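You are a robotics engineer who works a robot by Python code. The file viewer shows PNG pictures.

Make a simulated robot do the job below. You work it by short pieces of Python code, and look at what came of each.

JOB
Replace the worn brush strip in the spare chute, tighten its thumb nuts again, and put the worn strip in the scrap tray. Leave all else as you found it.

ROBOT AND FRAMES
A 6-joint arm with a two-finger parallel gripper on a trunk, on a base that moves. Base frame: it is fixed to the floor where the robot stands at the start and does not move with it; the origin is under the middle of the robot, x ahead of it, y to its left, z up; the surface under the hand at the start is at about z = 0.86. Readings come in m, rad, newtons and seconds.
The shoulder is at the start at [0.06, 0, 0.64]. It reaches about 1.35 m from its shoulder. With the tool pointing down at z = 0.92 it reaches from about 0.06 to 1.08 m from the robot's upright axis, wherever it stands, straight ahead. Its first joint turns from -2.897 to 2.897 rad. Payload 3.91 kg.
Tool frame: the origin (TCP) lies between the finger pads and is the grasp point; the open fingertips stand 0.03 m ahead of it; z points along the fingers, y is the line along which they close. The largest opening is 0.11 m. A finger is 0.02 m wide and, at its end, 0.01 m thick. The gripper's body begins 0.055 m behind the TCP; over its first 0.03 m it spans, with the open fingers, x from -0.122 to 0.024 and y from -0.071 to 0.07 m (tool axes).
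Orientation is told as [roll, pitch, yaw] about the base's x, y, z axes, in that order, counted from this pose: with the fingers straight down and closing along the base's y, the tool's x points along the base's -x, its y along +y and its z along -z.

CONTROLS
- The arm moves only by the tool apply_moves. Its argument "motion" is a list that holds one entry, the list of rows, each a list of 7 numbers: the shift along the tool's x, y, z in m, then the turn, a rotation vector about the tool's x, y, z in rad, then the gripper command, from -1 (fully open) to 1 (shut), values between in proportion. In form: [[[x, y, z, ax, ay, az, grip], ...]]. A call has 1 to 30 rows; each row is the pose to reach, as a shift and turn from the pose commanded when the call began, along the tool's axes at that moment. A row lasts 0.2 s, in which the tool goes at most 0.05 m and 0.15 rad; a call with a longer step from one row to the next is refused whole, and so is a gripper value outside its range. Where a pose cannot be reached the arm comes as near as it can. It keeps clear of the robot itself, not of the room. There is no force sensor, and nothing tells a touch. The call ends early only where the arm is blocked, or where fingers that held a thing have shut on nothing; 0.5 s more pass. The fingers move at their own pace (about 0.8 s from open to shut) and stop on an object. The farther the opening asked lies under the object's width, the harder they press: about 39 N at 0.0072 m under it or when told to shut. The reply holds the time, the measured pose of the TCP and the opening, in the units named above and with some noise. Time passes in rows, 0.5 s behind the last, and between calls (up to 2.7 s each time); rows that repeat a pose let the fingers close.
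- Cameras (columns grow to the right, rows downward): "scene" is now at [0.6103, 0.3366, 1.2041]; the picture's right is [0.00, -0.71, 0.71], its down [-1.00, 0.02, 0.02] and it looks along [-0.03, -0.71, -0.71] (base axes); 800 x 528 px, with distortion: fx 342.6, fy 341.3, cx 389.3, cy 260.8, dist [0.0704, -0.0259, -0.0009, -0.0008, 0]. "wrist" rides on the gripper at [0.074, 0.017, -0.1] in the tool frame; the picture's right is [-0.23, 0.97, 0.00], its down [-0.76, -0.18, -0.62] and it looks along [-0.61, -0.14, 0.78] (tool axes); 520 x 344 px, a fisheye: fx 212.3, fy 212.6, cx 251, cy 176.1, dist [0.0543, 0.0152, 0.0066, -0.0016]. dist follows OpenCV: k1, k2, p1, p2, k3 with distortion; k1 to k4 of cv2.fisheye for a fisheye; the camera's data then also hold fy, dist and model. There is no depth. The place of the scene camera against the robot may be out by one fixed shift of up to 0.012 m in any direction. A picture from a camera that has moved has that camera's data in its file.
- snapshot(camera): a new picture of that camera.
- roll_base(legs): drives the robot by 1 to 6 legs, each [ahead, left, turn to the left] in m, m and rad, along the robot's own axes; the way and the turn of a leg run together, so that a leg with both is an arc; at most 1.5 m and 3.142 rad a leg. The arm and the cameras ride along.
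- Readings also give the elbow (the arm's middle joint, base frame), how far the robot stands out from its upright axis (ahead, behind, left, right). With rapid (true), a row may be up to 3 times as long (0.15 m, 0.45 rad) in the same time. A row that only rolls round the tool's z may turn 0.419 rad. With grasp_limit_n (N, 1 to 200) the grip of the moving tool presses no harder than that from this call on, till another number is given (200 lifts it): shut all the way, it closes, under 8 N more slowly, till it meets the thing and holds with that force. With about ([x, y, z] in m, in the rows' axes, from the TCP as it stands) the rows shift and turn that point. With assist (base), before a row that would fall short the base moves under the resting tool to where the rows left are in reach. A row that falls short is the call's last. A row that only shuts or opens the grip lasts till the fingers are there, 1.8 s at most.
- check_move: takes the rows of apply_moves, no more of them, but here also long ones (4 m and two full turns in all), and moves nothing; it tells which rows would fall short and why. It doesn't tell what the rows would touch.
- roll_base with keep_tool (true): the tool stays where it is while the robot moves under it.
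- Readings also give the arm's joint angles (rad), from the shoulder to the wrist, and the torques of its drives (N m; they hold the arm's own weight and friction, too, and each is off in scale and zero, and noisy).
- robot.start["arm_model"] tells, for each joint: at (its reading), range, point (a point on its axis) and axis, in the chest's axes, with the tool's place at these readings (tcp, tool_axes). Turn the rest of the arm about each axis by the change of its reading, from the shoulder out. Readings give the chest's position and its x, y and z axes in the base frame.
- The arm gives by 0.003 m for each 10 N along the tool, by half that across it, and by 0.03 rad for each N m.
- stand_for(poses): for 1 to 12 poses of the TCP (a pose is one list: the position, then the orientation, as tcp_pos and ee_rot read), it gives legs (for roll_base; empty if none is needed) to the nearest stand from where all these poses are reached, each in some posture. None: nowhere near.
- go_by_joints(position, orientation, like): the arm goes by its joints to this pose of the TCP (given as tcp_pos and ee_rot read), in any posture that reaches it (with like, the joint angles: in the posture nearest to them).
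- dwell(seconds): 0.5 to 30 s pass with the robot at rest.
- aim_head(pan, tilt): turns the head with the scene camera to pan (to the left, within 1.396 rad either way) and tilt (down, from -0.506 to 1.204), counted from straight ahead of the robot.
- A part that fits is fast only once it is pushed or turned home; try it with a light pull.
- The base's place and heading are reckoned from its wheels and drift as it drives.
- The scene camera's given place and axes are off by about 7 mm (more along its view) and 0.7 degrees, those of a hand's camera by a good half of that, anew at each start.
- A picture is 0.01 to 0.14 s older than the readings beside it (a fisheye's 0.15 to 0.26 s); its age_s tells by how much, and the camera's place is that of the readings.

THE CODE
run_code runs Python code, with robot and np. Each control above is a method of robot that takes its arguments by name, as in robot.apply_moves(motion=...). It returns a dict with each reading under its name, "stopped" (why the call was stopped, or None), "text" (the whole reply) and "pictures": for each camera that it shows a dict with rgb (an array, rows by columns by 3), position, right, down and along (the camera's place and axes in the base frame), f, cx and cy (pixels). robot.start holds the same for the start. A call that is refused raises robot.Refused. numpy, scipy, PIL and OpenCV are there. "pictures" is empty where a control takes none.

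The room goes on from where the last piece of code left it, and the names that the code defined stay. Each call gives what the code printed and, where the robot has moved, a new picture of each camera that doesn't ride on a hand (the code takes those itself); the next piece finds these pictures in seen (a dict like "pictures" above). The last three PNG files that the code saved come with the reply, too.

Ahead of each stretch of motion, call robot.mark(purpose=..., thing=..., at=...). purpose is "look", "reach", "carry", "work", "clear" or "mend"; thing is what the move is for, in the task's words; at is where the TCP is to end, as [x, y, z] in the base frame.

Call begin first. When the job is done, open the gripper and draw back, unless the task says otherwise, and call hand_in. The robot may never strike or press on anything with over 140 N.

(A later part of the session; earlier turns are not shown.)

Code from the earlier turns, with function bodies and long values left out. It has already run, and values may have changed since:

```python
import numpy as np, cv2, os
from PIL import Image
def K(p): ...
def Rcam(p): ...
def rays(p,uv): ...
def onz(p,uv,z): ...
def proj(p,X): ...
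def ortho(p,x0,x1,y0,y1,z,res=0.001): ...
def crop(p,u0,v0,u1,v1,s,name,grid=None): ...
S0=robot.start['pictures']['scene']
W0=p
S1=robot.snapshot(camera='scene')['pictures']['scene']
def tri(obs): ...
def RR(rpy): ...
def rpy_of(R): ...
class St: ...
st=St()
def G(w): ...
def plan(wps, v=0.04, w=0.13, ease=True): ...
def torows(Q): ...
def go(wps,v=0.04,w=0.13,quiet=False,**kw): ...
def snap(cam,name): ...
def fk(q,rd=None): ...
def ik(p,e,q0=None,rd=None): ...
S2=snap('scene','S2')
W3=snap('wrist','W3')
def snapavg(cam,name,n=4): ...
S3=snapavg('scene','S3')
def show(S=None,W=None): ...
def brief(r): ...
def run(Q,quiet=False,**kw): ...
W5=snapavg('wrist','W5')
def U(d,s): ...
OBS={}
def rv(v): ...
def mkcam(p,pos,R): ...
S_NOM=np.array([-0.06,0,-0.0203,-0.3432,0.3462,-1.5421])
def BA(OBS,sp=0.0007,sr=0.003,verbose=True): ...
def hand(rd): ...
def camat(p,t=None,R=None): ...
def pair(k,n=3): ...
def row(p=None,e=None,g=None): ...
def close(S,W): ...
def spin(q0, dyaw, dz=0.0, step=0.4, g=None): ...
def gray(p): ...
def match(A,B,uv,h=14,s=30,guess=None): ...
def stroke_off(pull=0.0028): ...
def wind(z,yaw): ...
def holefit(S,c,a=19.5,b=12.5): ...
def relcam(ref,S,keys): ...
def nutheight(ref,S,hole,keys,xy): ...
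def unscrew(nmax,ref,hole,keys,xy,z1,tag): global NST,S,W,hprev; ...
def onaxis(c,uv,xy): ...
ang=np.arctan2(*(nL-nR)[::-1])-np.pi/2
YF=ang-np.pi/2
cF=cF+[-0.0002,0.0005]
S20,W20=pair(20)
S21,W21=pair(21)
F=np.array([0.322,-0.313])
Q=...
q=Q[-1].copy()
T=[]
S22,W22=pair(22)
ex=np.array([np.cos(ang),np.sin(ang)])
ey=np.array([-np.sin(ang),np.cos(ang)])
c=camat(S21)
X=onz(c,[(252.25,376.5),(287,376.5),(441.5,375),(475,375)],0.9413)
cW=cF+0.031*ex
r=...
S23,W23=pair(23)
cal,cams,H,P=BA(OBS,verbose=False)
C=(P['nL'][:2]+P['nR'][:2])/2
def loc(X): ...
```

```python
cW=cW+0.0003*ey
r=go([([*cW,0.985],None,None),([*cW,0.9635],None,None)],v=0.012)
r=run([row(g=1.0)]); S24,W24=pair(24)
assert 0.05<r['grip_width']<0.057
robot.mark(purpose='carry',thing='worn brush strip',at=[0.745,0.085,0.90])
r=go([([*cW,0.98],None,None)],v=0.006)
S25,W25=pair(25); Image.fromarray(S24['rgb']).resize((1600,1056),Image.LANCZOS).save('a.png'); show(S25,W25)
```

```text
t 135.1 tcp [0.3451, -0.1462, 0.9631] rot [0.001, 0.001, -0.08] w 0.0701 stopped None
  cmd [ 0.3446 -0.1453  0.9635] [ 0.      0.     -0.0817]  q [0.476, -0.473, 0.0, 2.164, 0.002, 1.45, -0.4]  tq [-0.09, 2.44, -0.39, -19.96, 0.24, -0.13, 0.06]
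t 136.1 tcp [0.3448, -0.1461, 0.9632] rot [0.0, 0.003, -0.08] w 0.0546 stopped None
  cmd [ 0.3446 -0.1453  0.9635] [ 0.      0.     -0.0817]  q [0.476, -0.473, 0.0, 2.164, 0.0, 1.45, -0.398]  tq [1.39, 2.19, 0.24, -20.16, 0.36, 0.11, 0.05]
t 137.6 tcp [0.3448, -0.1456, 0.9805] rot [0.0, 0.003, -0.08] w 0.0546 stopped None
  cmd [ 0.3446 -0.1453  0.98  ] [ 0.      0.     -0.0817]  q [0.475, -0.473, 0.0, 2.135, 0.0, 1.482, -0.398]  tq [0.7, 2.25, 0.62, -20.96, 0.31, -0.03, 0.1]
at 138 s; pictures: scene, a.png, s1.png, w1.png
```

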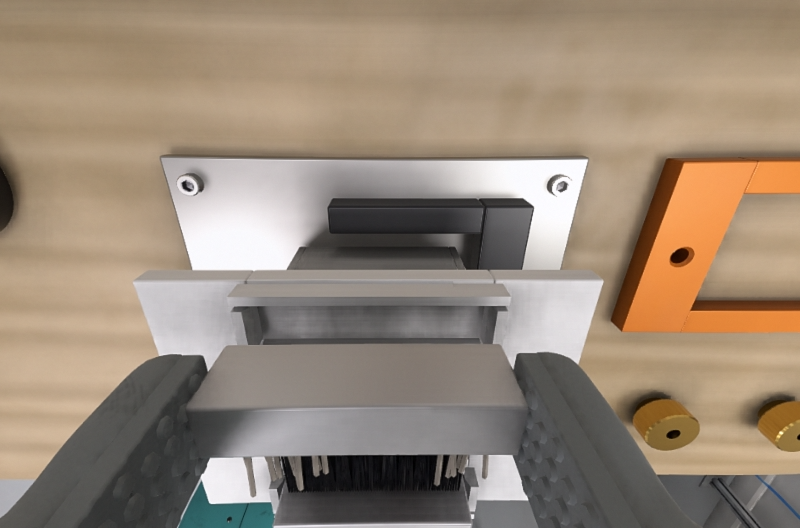

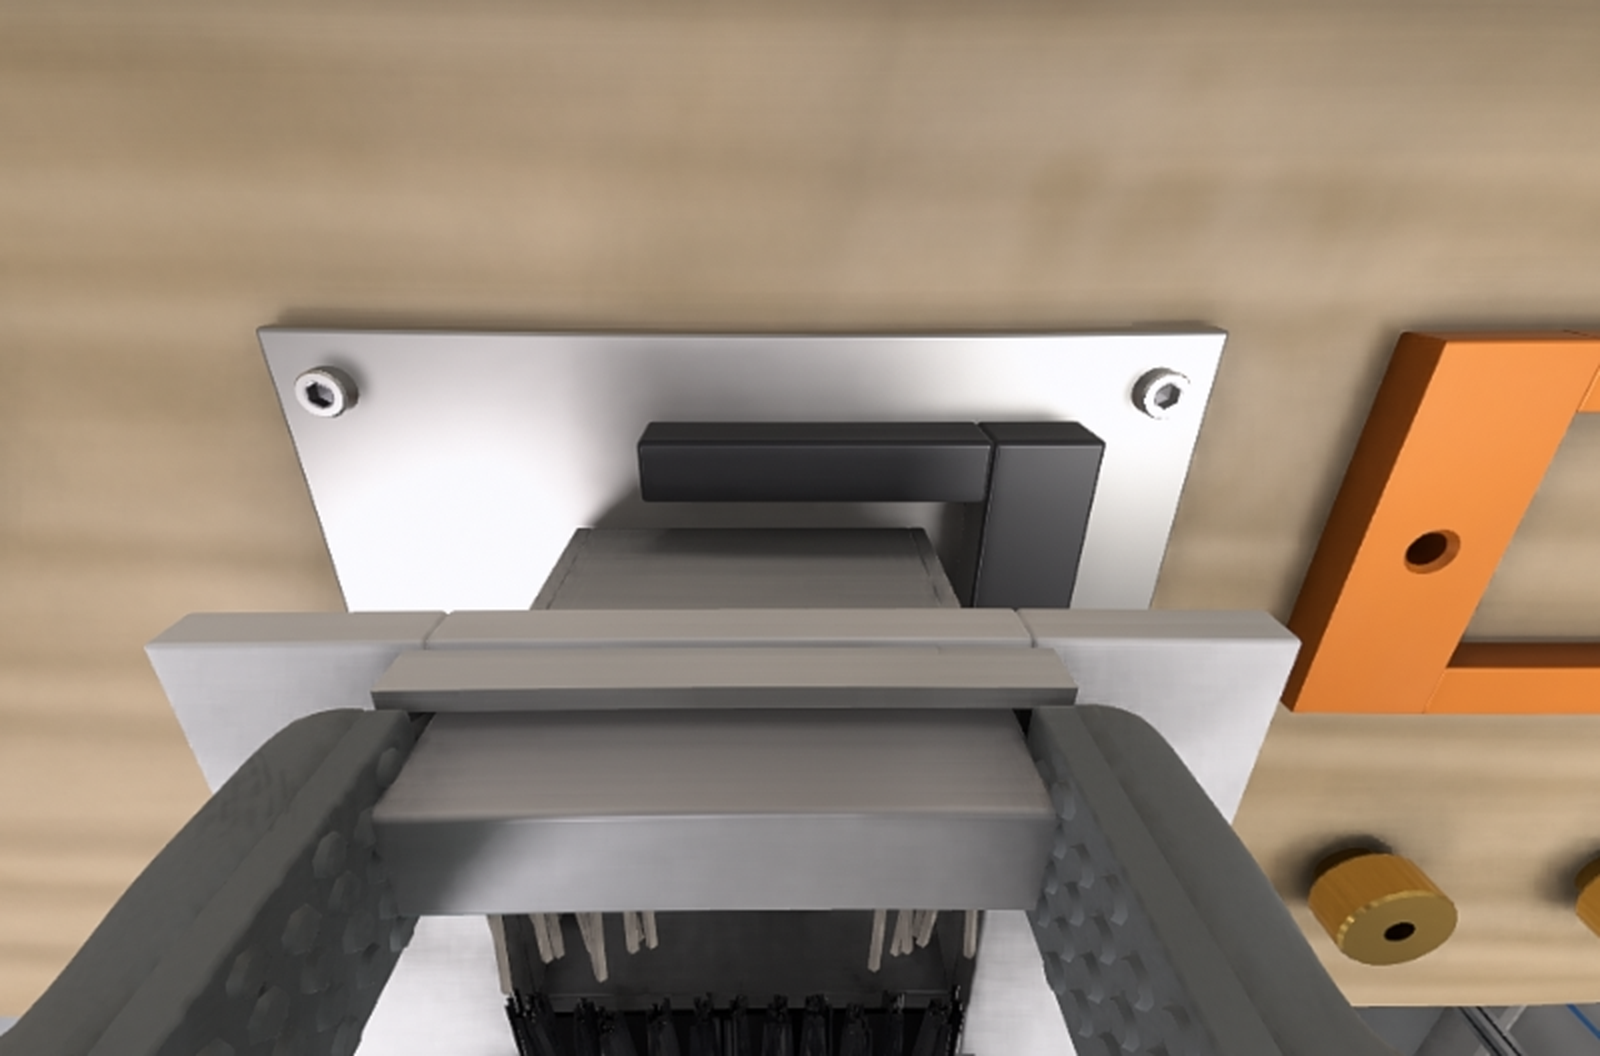

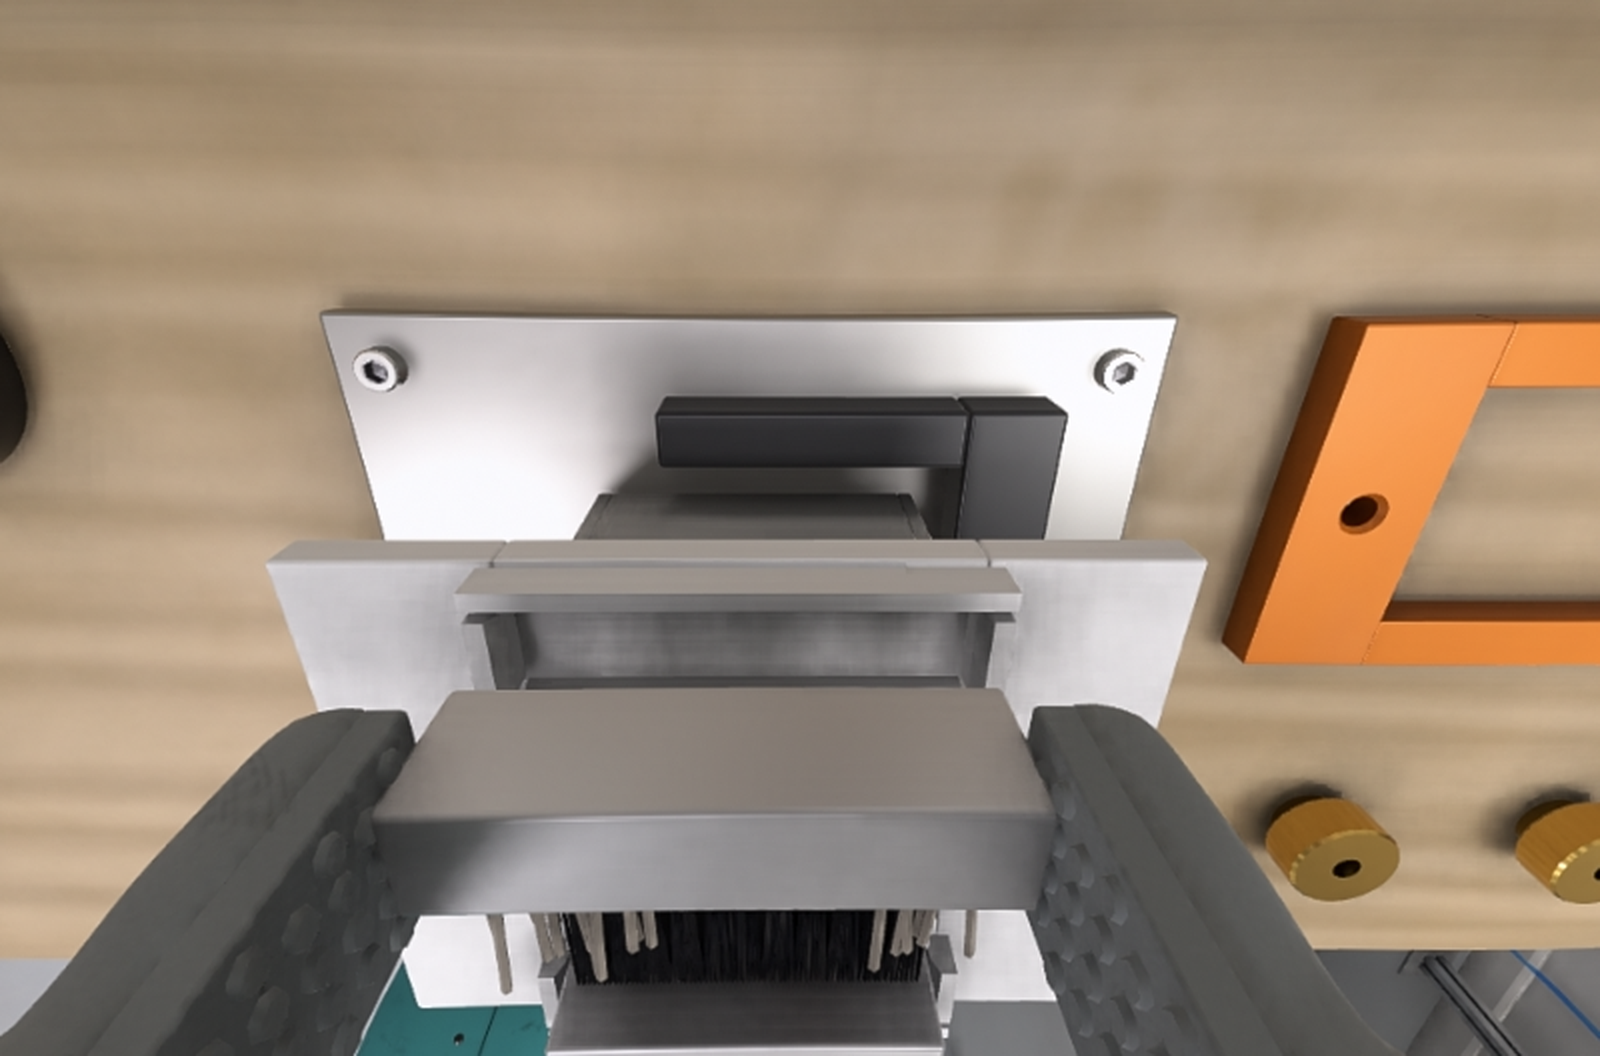

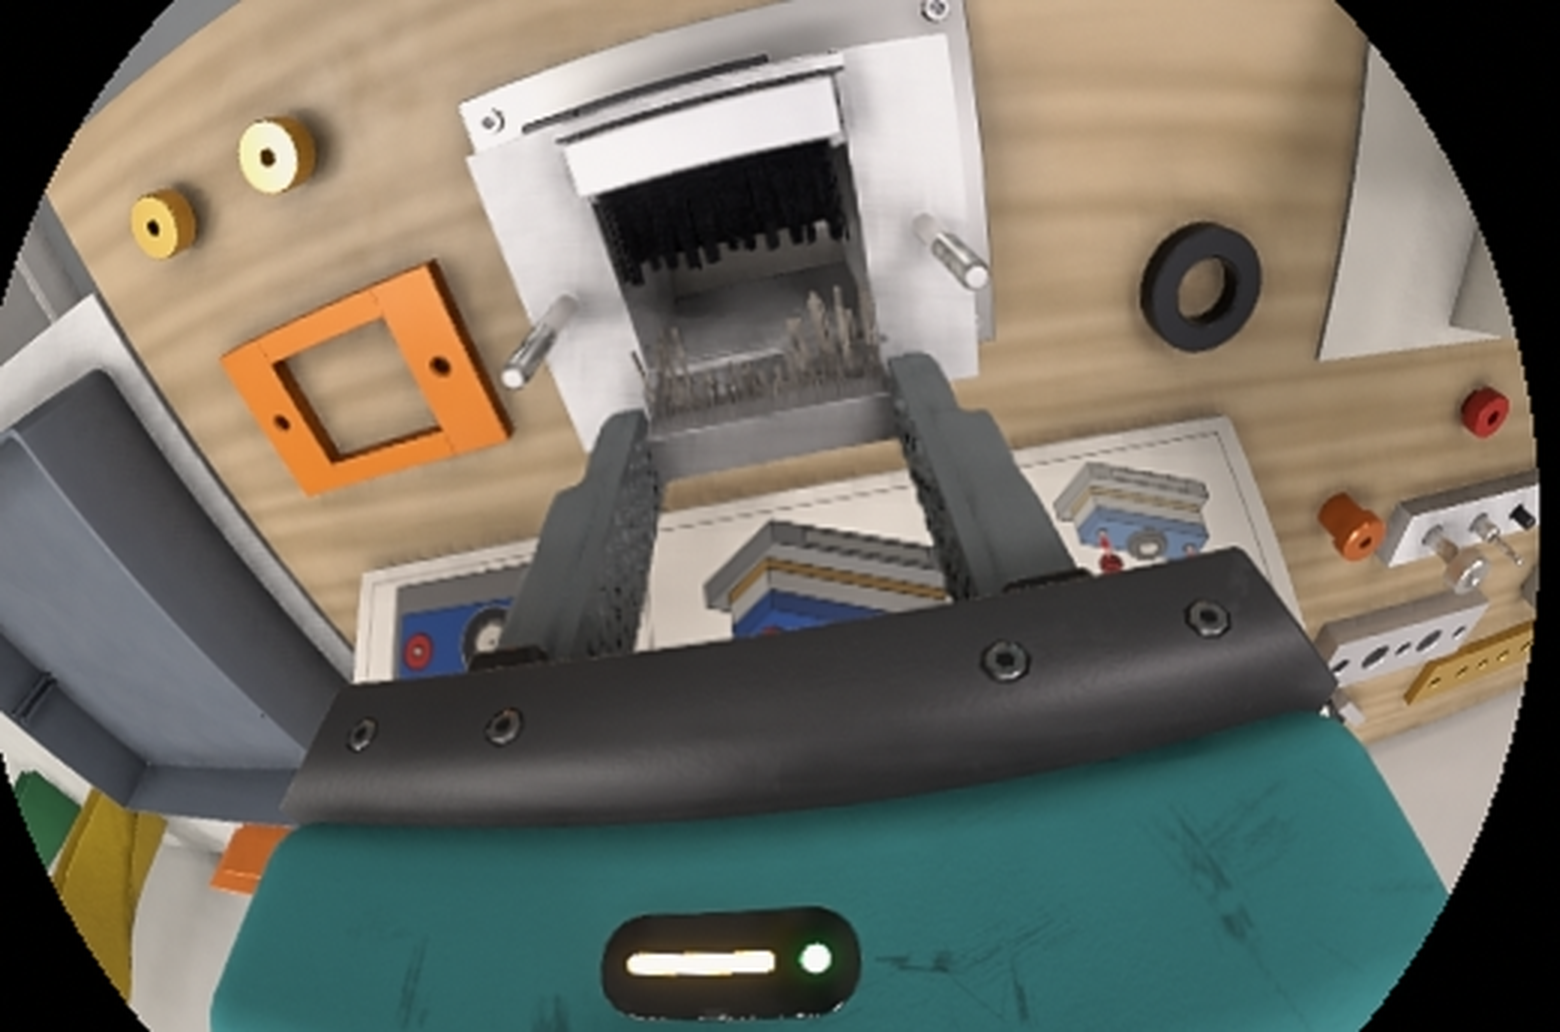

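```python
def camhead(p):
    Rn=rv(S_NOM[3:]); dc=Rn.T@cal[:3]; dr=Rn.T@cal[3:6]; R=Rcam(p)
    return mkcam(p,p['position']+R@dc+cal[12:15],rv(cal[15:18])@R@rv(dr))
c0,c1,c2_,c3=[camhead(p) for p in (S0,S1,S2,S3)]; w0=camat(W0)
print('check c2',onz(c0,[(330,395)],0.862),onz(c1,[(390,152)],0.862),onz(w0,[(91,82.5)],0.862),P['c2'])
print('mould card BL',onz(c0,[(361,369)],0.861),'base back',onz(c0,[(369,227)],0.861))
print('chute card bottom',onz(c3,[(590,411),(106,373)],0.861))
for z in (1.115,1.12,1.125): print(z,'A',onz(c1,[(595,281)],z),'B',onz(c0,[(586,262)],z))
print('tray rim',[tri([(c0,a),(c2_,b)]) for a,b in (((322,52),(696,250)),)],onz(c0,[(322,52),(391,92),(386,192),(315,178)],0.885))
print('tray foot',onz(c0,[(305,66),(302,172)],0.859),onz(c2_,[(675,265)],0.859))
print('wall',onz(c2_,[(243,194),(799,228)],0.859))
ns=onz(c0,[(168.5,31),(180.5,26.5),(228.5,95),(218.5,100.5)],0.875); print('new strip',ns,ns.mean(0))
ns2=onz(c2_,[(554.5,287),(563,281),(611,323.5),(604,332)],0.875); print(ns2,ns2.mean(0))
print('bench edge',onz(c3,[(0,405),(400,434),(799,470)],0.859))
```

```text
check c2 [[0.4236 0.0906 0.862 ]] [[0.4262 0.0905 0.862 ]] [[0.4251 0.0878 0.862 ]] [0.4245 0.0843 0.8623]
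mould card BL [[0.4421 0.0406 0.861 ]] base back [[0.6303 0.0258 0.861 ]]
chute card bottom [[0.2293 0.0988 0.861 ]
 [0.2626 0.5195 0.861 ]]
1.115 A [[0.3693 0.0681 1.115 ]] B [[0.5893 0.0092 1.115 ]]
1.12 A [[0.3797 0.0851 1.12  ]] B [[0.59   0.0276 1.12  ]]
1.125 A [[0.3901 0.1021 1.125 ]] B [[0.5906 0.046  1.125 ]]
tray rim [(array([0.8013, 0.1226, 0.8986]), [0.0003, 0.0003])] [[0.8106 0.1129 0.885 ]
 [0.8033 0.008  0.885 ]
 [0.6749 0.0175 0.885 ]
 [0.677  0.1246 0.885 ]]
tray foot [[0.8038 0.1177 0.859 ]
 [0.6873 0.1244 0.859 ]] [[0.804  0.1113 0.859 ]]
wall [[ 0.8944  0.5764  0.859 ]
 [ 0.8483 -0.036   0.859 ]]
new strip [[0.7743 0.2507 0.875 ]
 [0.7816 0.2422 0.875 ]
 [0.7394 0.2067 0.875 ]
 [0.7319 0.2154 0.875 ]] [0.7568 0.2287 0.875 ]
[[0.7728 0.2471 0.875 ]
 [0.7791 0.2376 0.875 ]
 [0.7369 0.2039 0.875 ]
 [0.729  0.2124 0.875 ]] [0.7545 0.2253 0.875 ]
bench edge [[ 0.2377  0.5988  0.859 ]
 [ 0.2106  0.2618  0.859 ]
 [ 0.1867 -0.0575  0.859 ]]
at 138 s; pictures: none, as the robot has not moved
```

```python
def armloc(X,rd):
    _,_,pts,ax=fk(rd['joint angles'],rd); a=pts[1]; u=pts[3]-a; u/=np.linalg.norm(u); s=ax[1]; f=np.cross(s,u)
    return np.array([(X-a)@u,(X-a)@f,(X-a)@s]),a,np.c_[u,f,s]
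def armcam(c):
    _,a,M=armloc(c['position'],c['rd']); return mkcam(c,M.T@(c['position']-a),M.T@Rcam(c))
ac={n:armcam(cams[n]) for n in cams}; ac['S1']=armcam(c1); ac['W3']=armcam(camat(W3))
print('hole1',tri([(ac['S19'],(715.3,364.3)),(ac['W19'],(62,49.3)),(ac['S5'],(726.8,241.8)),(ac['W5'],(96.7,92.7)),(ac['S4'],(379.3,404.3))]))
print('hole2',tri([(ac['W5'],(64,108.7)),(ac['S4'],(379.3,471))]))
print('band',tri([(ac['S19'],(670,316)),(ac['W19'],(86,52))]))
for n in ('S19','W19','W5','W3','S1','S5'): print(n,ac[n]['position'])
crop(W5,0,30,200,200,6,'a.png',20); crop(W3,0,10,240,230,5,'b.png',20)
```

```text
hole1 (array([0.1561, 0.0467, 0.0133]), [0.0005, 0.0018, 0.0006, 0.002, 0.001])
hole2 (array([0.2309, 0.0587, 0.0132]), [0.0001, 0.0001])
band (array([0.1075, 0.0339, 0.0016]), [0.0008, 0.0008])
S19 [ 0.2182  0.4478 -0.0539]
W19 [0.3068 0.4495 0.0722]
W5 [0.3455 0.4829 0.074 ]
W3 [0.4381 0.5164 0.0691]
S1 [ 0.625   0.5197 -0.0738]
S5 [ 0.2734  0.4463 -0.0579]
at 138 s; pictures: a.png, b.png
```

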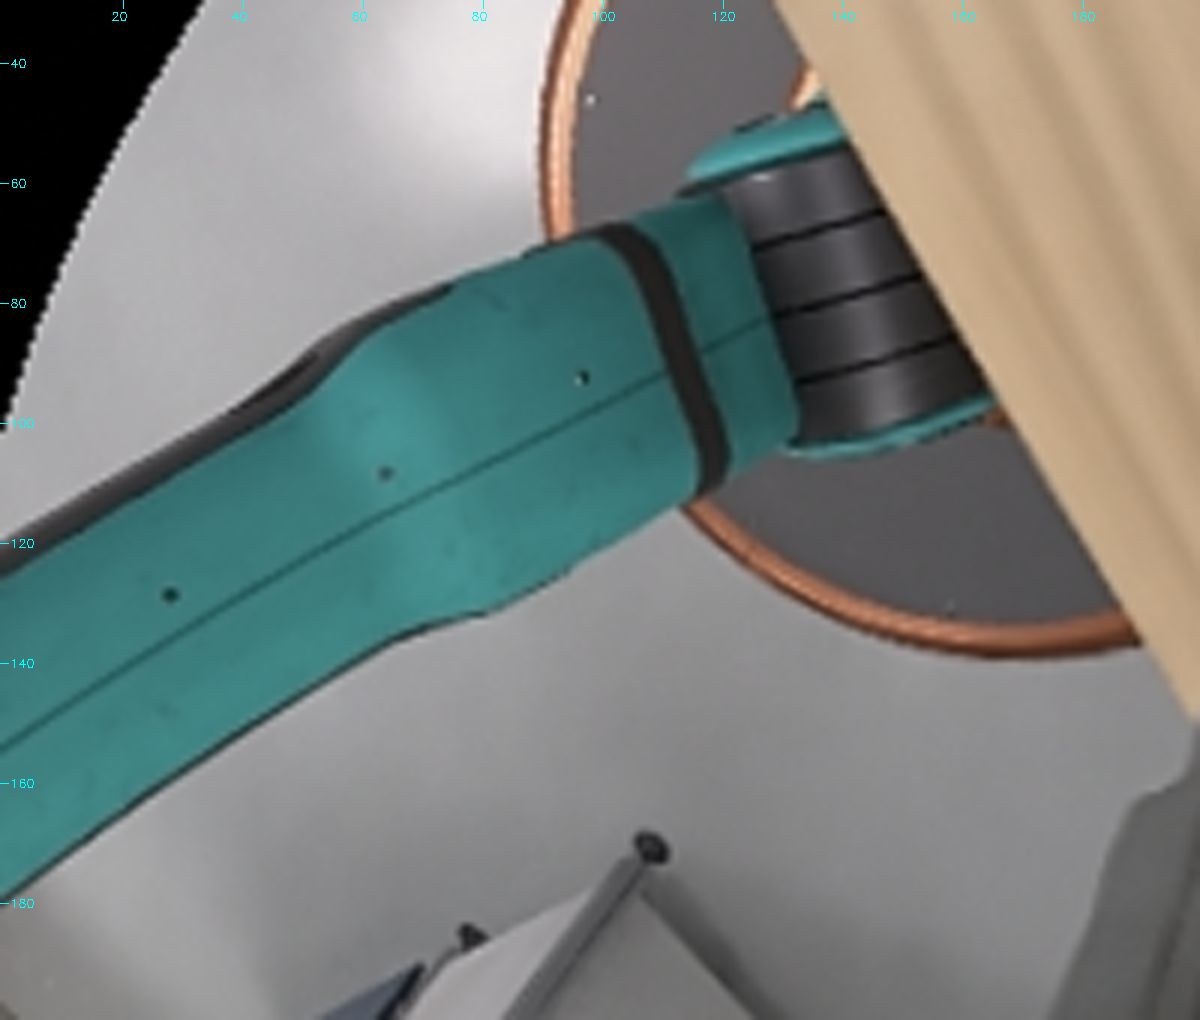

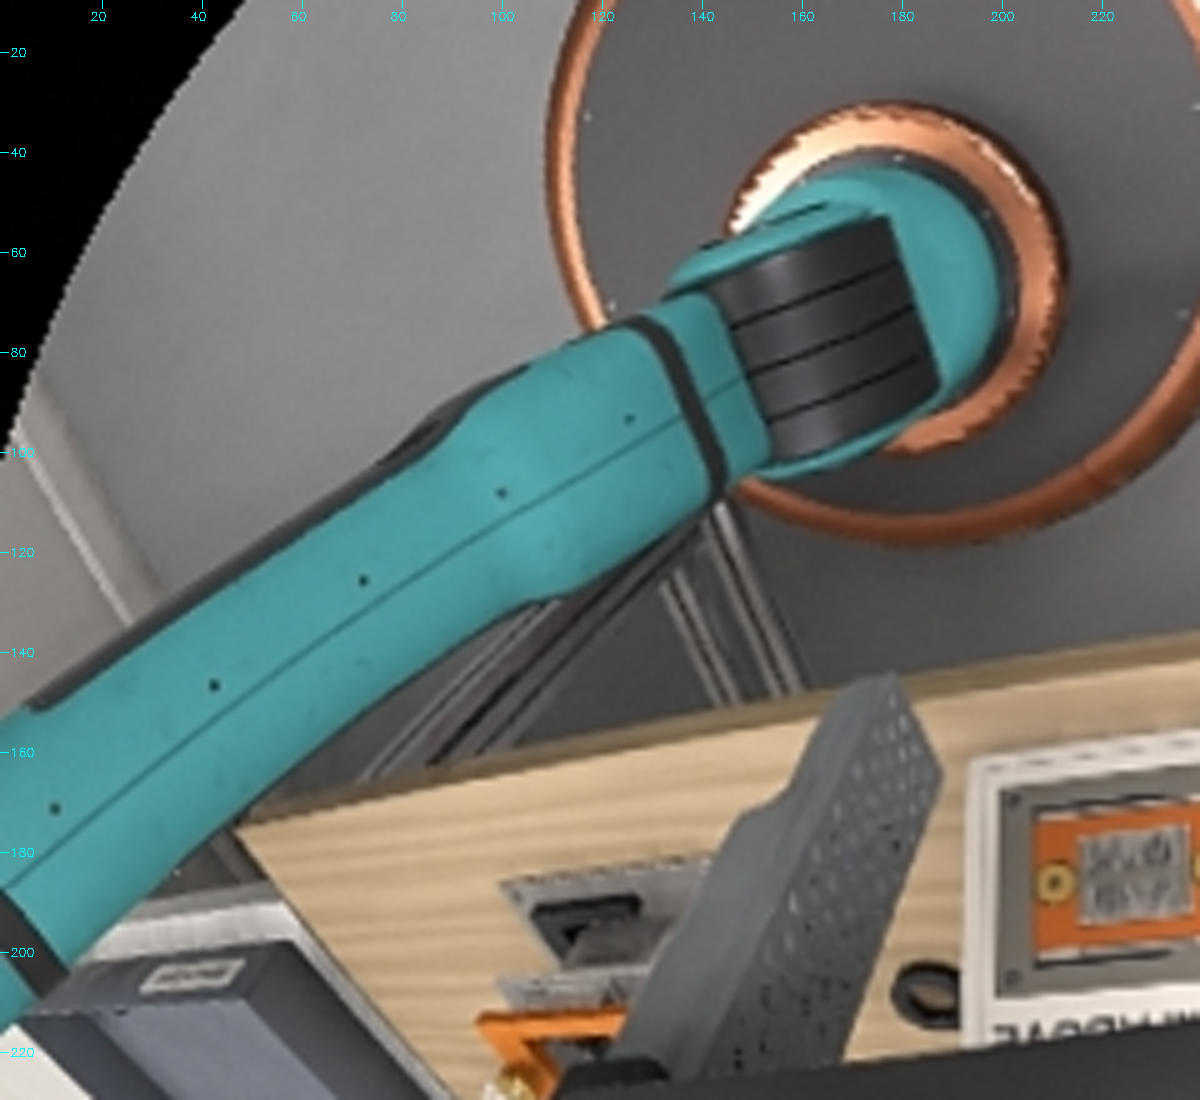

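```python
bx=np.array([np.cos(-0.078),np.sin(-0.078),0]); by=np.array([-bx[1],bx[0],0]); up=0.5*bx+np.array([0,0,0.866])
CARDS={'chute':(np.array([0.2293,0.097,0.861]),by*0.422,up*0.30),'mould':(np.array([0.441,0.040,0.861]),-by*0.425,up*0.30)}
def drect(X,c):
    o,a,b=c; d=X-o; s=np.clip(d@a/(a@a),0,1); t=np.clip(d@b/(b@b),0,1); return np.linalg.norm(d-s[:,None]*a-t[:,None]*b,axis=1)
def dbench(X):
    u=(np.array([0.190,0,0])-X)@bx; z=X[:,2]-0.859; zz=np.maximum(np.maximum(z,-0.04-z),0); return np.hypot(np.maximum(u,0),zz)
def dwall(X): return (np.array([0.851,0,0])-X)@bx
def seg(a,b,n=40): return a+np.linspace(0,1,n)[:,None]*(b-a)
def box(x,y,z,n=6): return np.array([[i,j,k] for i in np.linspace(*x,n) for j in np.linspace(*y,n+3) for k in np.linspace(*z,n)])
HAND=np.vstack([box((-0.012,0.03),(-0.055,0.055),(0.04,-0.055)),box((-0.03,0.03),(-0.072,0.072),(-0.055,-0.14)),box((-0.115,-0.03),(-0.035,0.035),(-0.015,-0.16)),box((0.03,0.10),(-0.01,0.045),(-0.08,-0.13))])
def rdat(dx,dy):
    return {'chest axes':np.eye(3).tolist(),'chest position':[0.0619+dx,0.0005+dy,0.639]}
def clear(p,e,rd,q0=None):
    q=ik(np.array(p),e,q0 if q0 is not None else [-0.3,0.3,0,1.7,0,1.2,0.3-e[2]],rd); t,R,pts,ax=fk(q,rd)
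    fa0=pts[5]-ax[4]*0.55; UA=seg(pts[1],pts[3]); FA=np.vstack([seg(fa0,pts[5]),seg(pts[3],pts[5]-ax[4]*0.42,10)]); WR=seg(pts[5],t-0.14*R[:,2],6); Hd=t+HAND@R.T
    o=dict(ub=dbench(UA).min()-0.062,uc=drect(UA,CARDS['chute']).min()-0.062,fA=drect(FA,CARDS['chute']).min()-0.05,fB=drect(FA,CARDS['mould']).min()-0.05,
        wr=min(drect(WR,c).min() for c in CARDS.values())-0.055,hand=min(drect(Hd,c).min() for c in CARDS.values()),wall=min(dwall(Hd).min(),dwall(WR).min()-0.055))
    return {k:round(float(v),3) for k,v in o.items()},q
def tilt(yaw,az,a):
    # lean the wrist by a toward azimuth az
    R=rv(np.array([-np.sin(az),np.cos(az),0])*a)@RR([0,0,yaw]); return rpy_of(R)
NS=np.array([0.7555,0.227]); YS=np.arctan2(0.0353,0.0424)+np.pi/2; print(YS)
for dx in (0,-0.03,-0.06,-0.09):
    for dy in (0.05,0,-0.05,-0.1,-0.15,-0.2):
        rd=rdat(dx,dy); a,_=clear([*NS,0.897],[0,0,YS],rd); b,_=clear([0.745,0.075,0.905],tilt(1.57,1.57,0.4),rd)
        print(dx,dy,'strip',[a[k] for k in('ub','fA','fB','wall')],'tray',[b[k] for k in('ub','fA','fB','wall')])
crop(np.rot90(W3['rgb'][190:220,15:65],2).copy(),0,0,50,30,16,'a.png')
```

```text
2.2650704582117482
0 0.05 strip [0.003, 0.037, 0.107, 0.036] tray [0.01, 0.035, 0.055, 0.039]
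0 0 strip [-0.004, 0.036, 0.093, 0.036] tray [0.004, 0.035, 0.043, 0.039]
0 -0.05 strip [-0.012, 0.035, 0.08, 0.036] tray [-0.003, 0.04, 0.031, 0.039]
0 -0.1 strip [-0.021, 0.035, 0.066, 0.036] tray [-0.011, 0.049, 0.02, 0.039]
0 -0.15 strip [-0.03, 0.04, 0.052, 0.036] tray [-0.019, 0.062, 0.009, 0.039]
0 -0.2 strip [-0.04, 0.049, 0.039, 0.036] tray [-0.028, 0.075, -0.003, 0.039]
-0.03 0.05 strip [0.019, 0.03, 0.108, 0.036] tray [0.027, 0.029, 0.055, 0.039]
-0.03 0 strip [0.012, 0.029, 0.095, 0.036] tray [0.021, 0.029, 0.044, 0.039]
-0.03 -0.05 strip [0.004, 0.027, 0.081, 0.036] tray [0.014, 0.032, 0.032, 0.039]
-0.03 -0.1 strip [-0.005, 0.025, 0.068, 0.036] tray [0.006, 0.041, 0.021, 0.039]
-0.03 -0.15 strip [-0.014, 0.029, 0.054, 0.036] tray [-0.003, 0.053, 0.01, 0.039]
-0.03 -0.2 strip [-0.025, 0.037, 0.041, 0.036] tray [-0.012, 0.066, -0.002, 0.039]
-0.06 0.05 strip [0.034, 0.022, 0.109, 0.036] tray [0.042, 0.022, 0.055, 0.039]
-0.06 0 strip [0.027, 0.02, 0.096, 0.036] tray [0.036, 0.021, 0.044, 0.039]
-0.06 -0.05 strip [0.019, 0.017, 0.083, 0.036] tray [0.029, 0.024, 0.033, 0.039]
-0.06 -0.1 strip [0.01, 0.015, 0.07, 0.036] tray [0.021, 0.033, 0.022, 0.039]
-0.06 -0.15 strip [-0.0, 0.018, 0.057, 0.036] tray [0.013, 0.044, 0.011, 0.039]
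-0.06 -0.2 strip [-0.011, 0.026, 0.043, 0.036] tray [0.003, 0.057, -0.0, 0.039]
-0.09 0.05 strip [0.048, 0.013, 0.109, 0.036] tray [0.056, 0.014, 0.056, 0.039]
-0.09 0 strip [0.04, 0.011, 0.097, 0.036] tray [0.05, 0.013, 0.045, 0.039]
-0.09 -0.05 strip [0.032, 0.007, 0.084, 0.036] tray [0.043, 0.015, 0.034, 0.039]
-0.09 -0.1 strip [0.022, 0.003, 0.071, 0.036] tray [0.035, 0.023, 0.023, 0.039]
-0.09 -0.15 strip [0.012, 0.005, 0.058, 0.036] tray [0.026, 0.035, 0.012, 0.039]
-0.09 -0.2 strip [0.0, 0.014, 0.045, 0.036] tray [0.017, 0.048, 0.001, 0.039]
at 138 s; pictures: a.png
```

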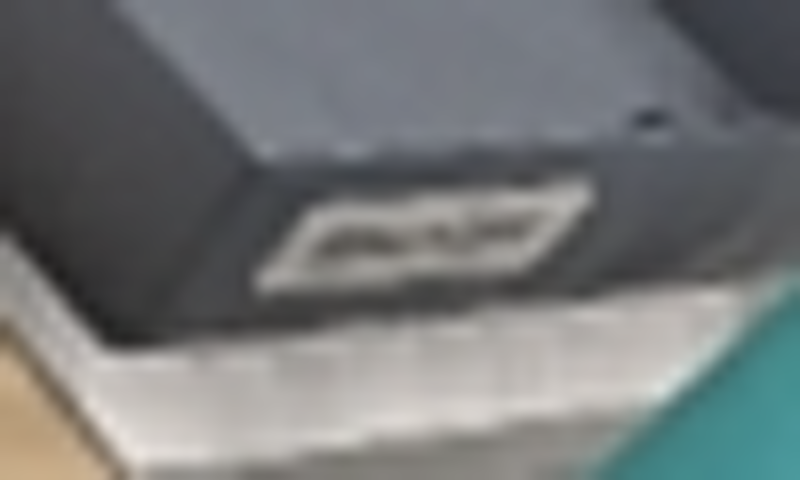

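```python
for dx,dy in ((-0.045,0.04),(-0.04,0.08),(-0.035,0.12),(-0.03,0.16)):
    rd=rdat(dx,dy); print(dx,dy,'strip',clear([*NS,0.897],[0,0,YS],rd)[0])
    for a in (0,0.12,0.2,0.28): print('    tray',a,clear([0.738,0.083,0.902],tilt(1.49,1.49,a),rd)[0])
```

```text
-0.045 0.04 strip {'ub': 0.026, 'uc': 0.061, 'fA': 0.026, 'fB': 0.106, 'wr': 0.204, 'hand': 0.201, 'wall': 0.036}
    tray 0 {'ub': 0.04, 'uc': 0.083, 'fA': 0.034, 'fB': 0.003, 'wr': 0.103, 'hand': 0.107, 'wall': 0.047}
    tray 0.12 {'ub': 0.038, 'uc': 0.081, 'fA': 0.031, 'fB': 0.02, 'wr': 0.115, 'hand': 0.113, 'wall': 0.047}
    tray 0.2 {'ub': 0.037, 'uc': 0.079, 'fA': 0.029, 'fB': 0.031, 'wr': 0.124, 'hand': 0.118, 'wall': 0.047}
    tray 0.28 {'ub': 0.036, 'uc': 0.076, 'fA': 0.028, 'fB': 0.042, 'wr': 0.134, 'hand': 0.118, 'wall': 0.047}
-0.04 0.08 strip {'ub': 0.029, 'uc': 0.058, 'fA': 0.028, 'fB': 0.115, 'wr': 0.204, 'hand': 0.201, 'wall': 0.036}
    tray 0 {'ub': 0.04, 'uc': 0.073, 'fA': 0.032, 'fB': 0.01, 'wr': 0.103, 'hand': 0.107, 'wall': 0.047}
    tray 0.12 {'ub': 0.039, 'uc': 0.071, 'fA': 0.031, 'fB': 0.028, 'wr': 0.115, 'hand': 0.113, 'wall': 0.047}
    tray 0.2 {'ub': 0.038, 'uc': 0.07, 'fA': 0.03, 'fB': 0.039, 'wr': 0.124, 'hand': 0.118, 'wall': 0.047}
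    tray 0.28 {'ub': 0.037, 'uc': 0.068, 'fA': 0.029, 'fB': 0.051, 'wr': 0.134, 'hand': 0.118, 'wall': 0.047}
-0.035 0.12 strip {'ub': 0.031, 'uc': 0.06, 'fA': 0.029, 'fB': 0.125, 'wr': 0.204, 'hand': 0.201, 'wall': 0.036}
    tray 0 {'ub': 0.04, 'uc': 0.07, 'fA': 0.032, 'fB': 0.017, 'wr': 0.103, 'hand': 0.107, 'wall': 0.047}
    tray 0.12 {'ub': 0.039, 'uc': 0.069, 'fA': 0.032, 'fB': 0.035, 'wr': 0.115, 'hand': 0.113, 'wall': 0.047}
    tray 0.2 {'ub': 0.039, 'uc': 0.068, 'fA': 0.031, 'fB': 0.047, 'wr': 0.124, 'hand': 0.118, 'wall': 0.047}
    tray 0.28 {'ub': 0.038, 'uc': 0.067, 'fA': 0.029, 'fB': 0.059, 'wr': 0.134, 'hand': 0.118, 'wall': 0.047}
-0.03 0.16 strip {'ub': 0.032, 'uc': 0.062, 'fA': 0.031, 'fB': 0.135, 'wr': 0.204, 'hand': 0.201, 'wall': 0.036}
    tray 0 {'ub': 0.039, 'uc': 0.069, 'fA': 0.033, 'fB': 0.024, 'wr': 0.103, 'hand': 0.107, 'wall': 0.047}
    tray 0.12 {'ub': 0.039, 'uc': 0.069, 'fA': 0.032, 'fB': 0.043, 'wr': 0.115, 'hand': 0.113, 'wall': 0.047}
    tray 0.2 {'ub': 0.039, 'uc': 0.068, 'fA': 0.031, 'fB': 0.055, 'wr': 0.124, 'hand': 0.118, 'wall': 0.047}
    tray 0.28 {'ub': 0.038, 'uc': 0.068, 'fA': 0.03, 'fB': 0.067, 'wr': 0.134, 'hand': 0.118, 'wall': 0.047}
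at 138 s; pictures: none, as the robot has not moved
```

```python
robot.mark(purpose='carry',thing='worn brush strip',at=[0.738,0.083,0.902])
r=go([([*cW,1.02],None,None),([0.365,-0.13,1.10],[0,0,0.1],None),([0.40,-0.115,1.175],[0,0,0.35],None)],v=0.035)
def roll(leg):
    b0=np.array(st.last['robot x, y, heading']); r=robot.roll_base(legs=[leg]); b1=np.array(r['robot x, y, heading']); dh=b1[2]-b0[2]
    st.p[:2]=b1[:2]+rv([0,0,dh])[:2,:2]@(st.p[:2]-b0[:2]); st.e[2]+=dh; st.last=r; print(r['text']); print(st.p,st.e); return r
r=roll([-0.035,0.12,0.0])
S26,W26=pair(26); show(None,W26)
```

```text
t 139.5 tcp [0.4006, -0.1173, 1.1737] rot [0.003, -0.001, 0.35] w 0.0546 stopped None
  cmd [ 0.4   -0.115  1.175] [0.   0.   0.35]  q [0.333, -0.356, 0.0, 1.7, 0.003, 1.799, -0.684]  tq [0.41, -2.55, -0.23, -19.66, 0.28, -0.11, 0.16]
time: 141.1
tcp_pos: [0.3648, 0.0032, 1.1737]
ee_rot: [0.004, 0.002, 0.347]
grip_width: 0.0546
joint angles: [0.332, -0.356, 0.0, 1.7, 0.002, 1.799, -0.681]
joint torques: [0.61, -3.02, -0.08, -18.92, 0.24, -0.1, 0.11]
elbow: [-0.1295, 0.1724, 1.2131]
robot x, y, heading: [-0.034, 0.123, 0.001]
stands out: [0.519, 0.305, 0.305, 0.305]
chest position: [0.0255, 0.1205, 0.6394]
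chest axes: [[1.0, -0.0025, -0.0012], [0.0025, 1.0, 0.0], [0.0012, 0.0, 1.0]]
head pan, tilt: [-0.002, 0.442]
[0.3657 0.0058 1.175 ] [0.    0.    0.351]
at 141 s; pictures: scene, w1.png
```

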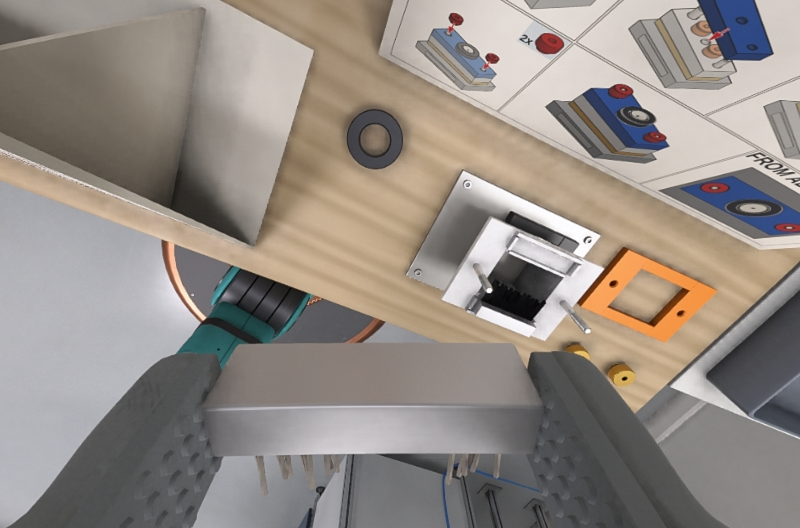

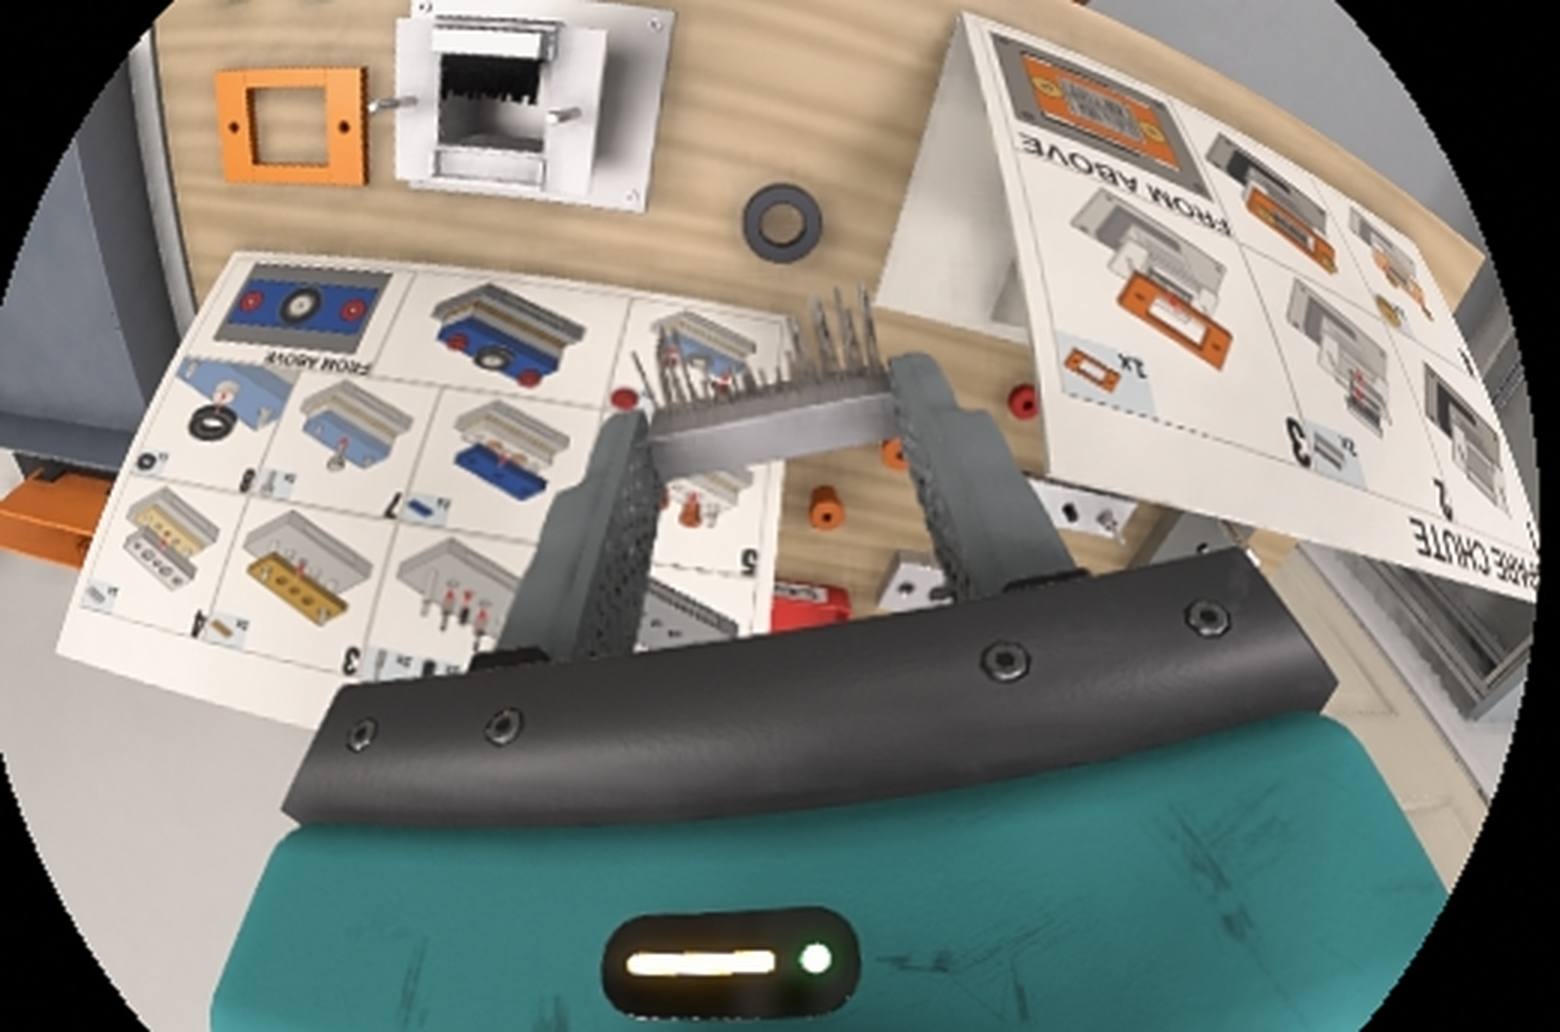

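```python
c=camat(S26)
for k,uv in dict(bFL=(463.5,170.5),bNL=(406,275),bFR=(600,234),c2=(314,50)).items(): print(k,onz(c,[uv],P[k][2])-P[k])
print('A',tri([(camat(W26),(350,157.5)),(c1,(595,281))]))
ET=tilt(1.49,1.49,0.1); print(ET)
Q=plan([([0.47,0.06,1.175],[0,0,0.7],None),([0.60,0.135,1.15],[0,0,1.15],None),([0.71,0.125,1.07],[0,0.03,1.45],None),([0.738,0.092,0.985],ET,None)],v=0.035)
def chk(Q):
    q0=st.last['joint angles']; mins={}
    for q in Q:
        o,q0=clear(q[:3],q[3:6],st.last,q0)
        for k,v in o.items(): mins[k]=min(mins.get(k,9),v)
    print(len(Q),mins,q0)
chk(Q); print(robot.check_move(motion=[torows(Q)])['text'])
```

```text
bFL [[-0.0018 -0.0001  0.    ]]
bNL [[-0.002   0.0007  0.    ]]
bFR [[-0.0006  0.0027  0.    ]]
c2 [[-0.0002  0.0011  0.    ]]
A (array([0.3837, 0.0924, 1.122 ]), [0.0004, 0.0004])
[-0.    0.1   1.49]
16 {'ub': 0.045, 'uc': 0.074, 'fA': 0.062, 'fB': 0.071, 'wr': 0.113, 'hand': 0.018, 'wall': 0.048} [ 0.0063  0.2085  0.      1.4876 -0.1019  1.4547 -1.4866]
every row is in reach
at 141 s; pictures: scene
```

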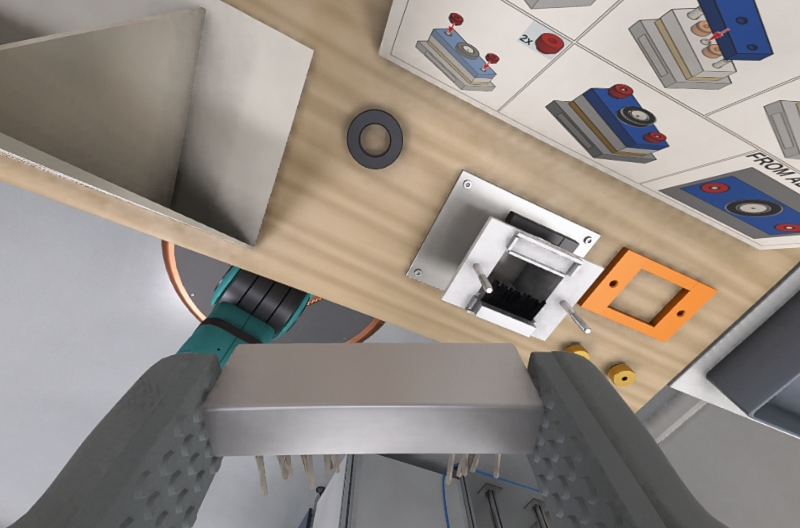

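```python
Q=plan([([0.47,0.035,1.18],[0,0,0.7],None),([0.595,0.135,1.155],[0,0,1.15],None),([0.71,0.125,1.07],[0,0.03,1.45],None),([0.738,0.092,0.985],ET,None)],v=0.035)
chk(Q); r=run(Q); S27,W27=pair(27); show(S27,W27)
```

```text
16 {'ub': 0.045, 'uc': 0.074, 'fA': 0.062, 'fB': 0.071, 'wr': 0.113, 'hand': 0.028, 'wall': 0.048} [ 0.0063  0.2085  0.      1.4876 -0.1019  1.4547 -1.4866]
t 144.7 tcp [0.7361, 0.0895, 0.983] rot [0.006, 0.1, 1.489] w 0.0546 stopped None
  cmd [0.738 0.092 0.985] [-0.    0.1   1.49]  q [0.014, 0.197, 0.0, 1.496, -0.099, 1.457, -1.492]  tq [0.56, -39.37, -0.35, -19.72, 0.23, 0.05, 0.13]
at 145 s; pictures: scene, s1.png, w1.png
```

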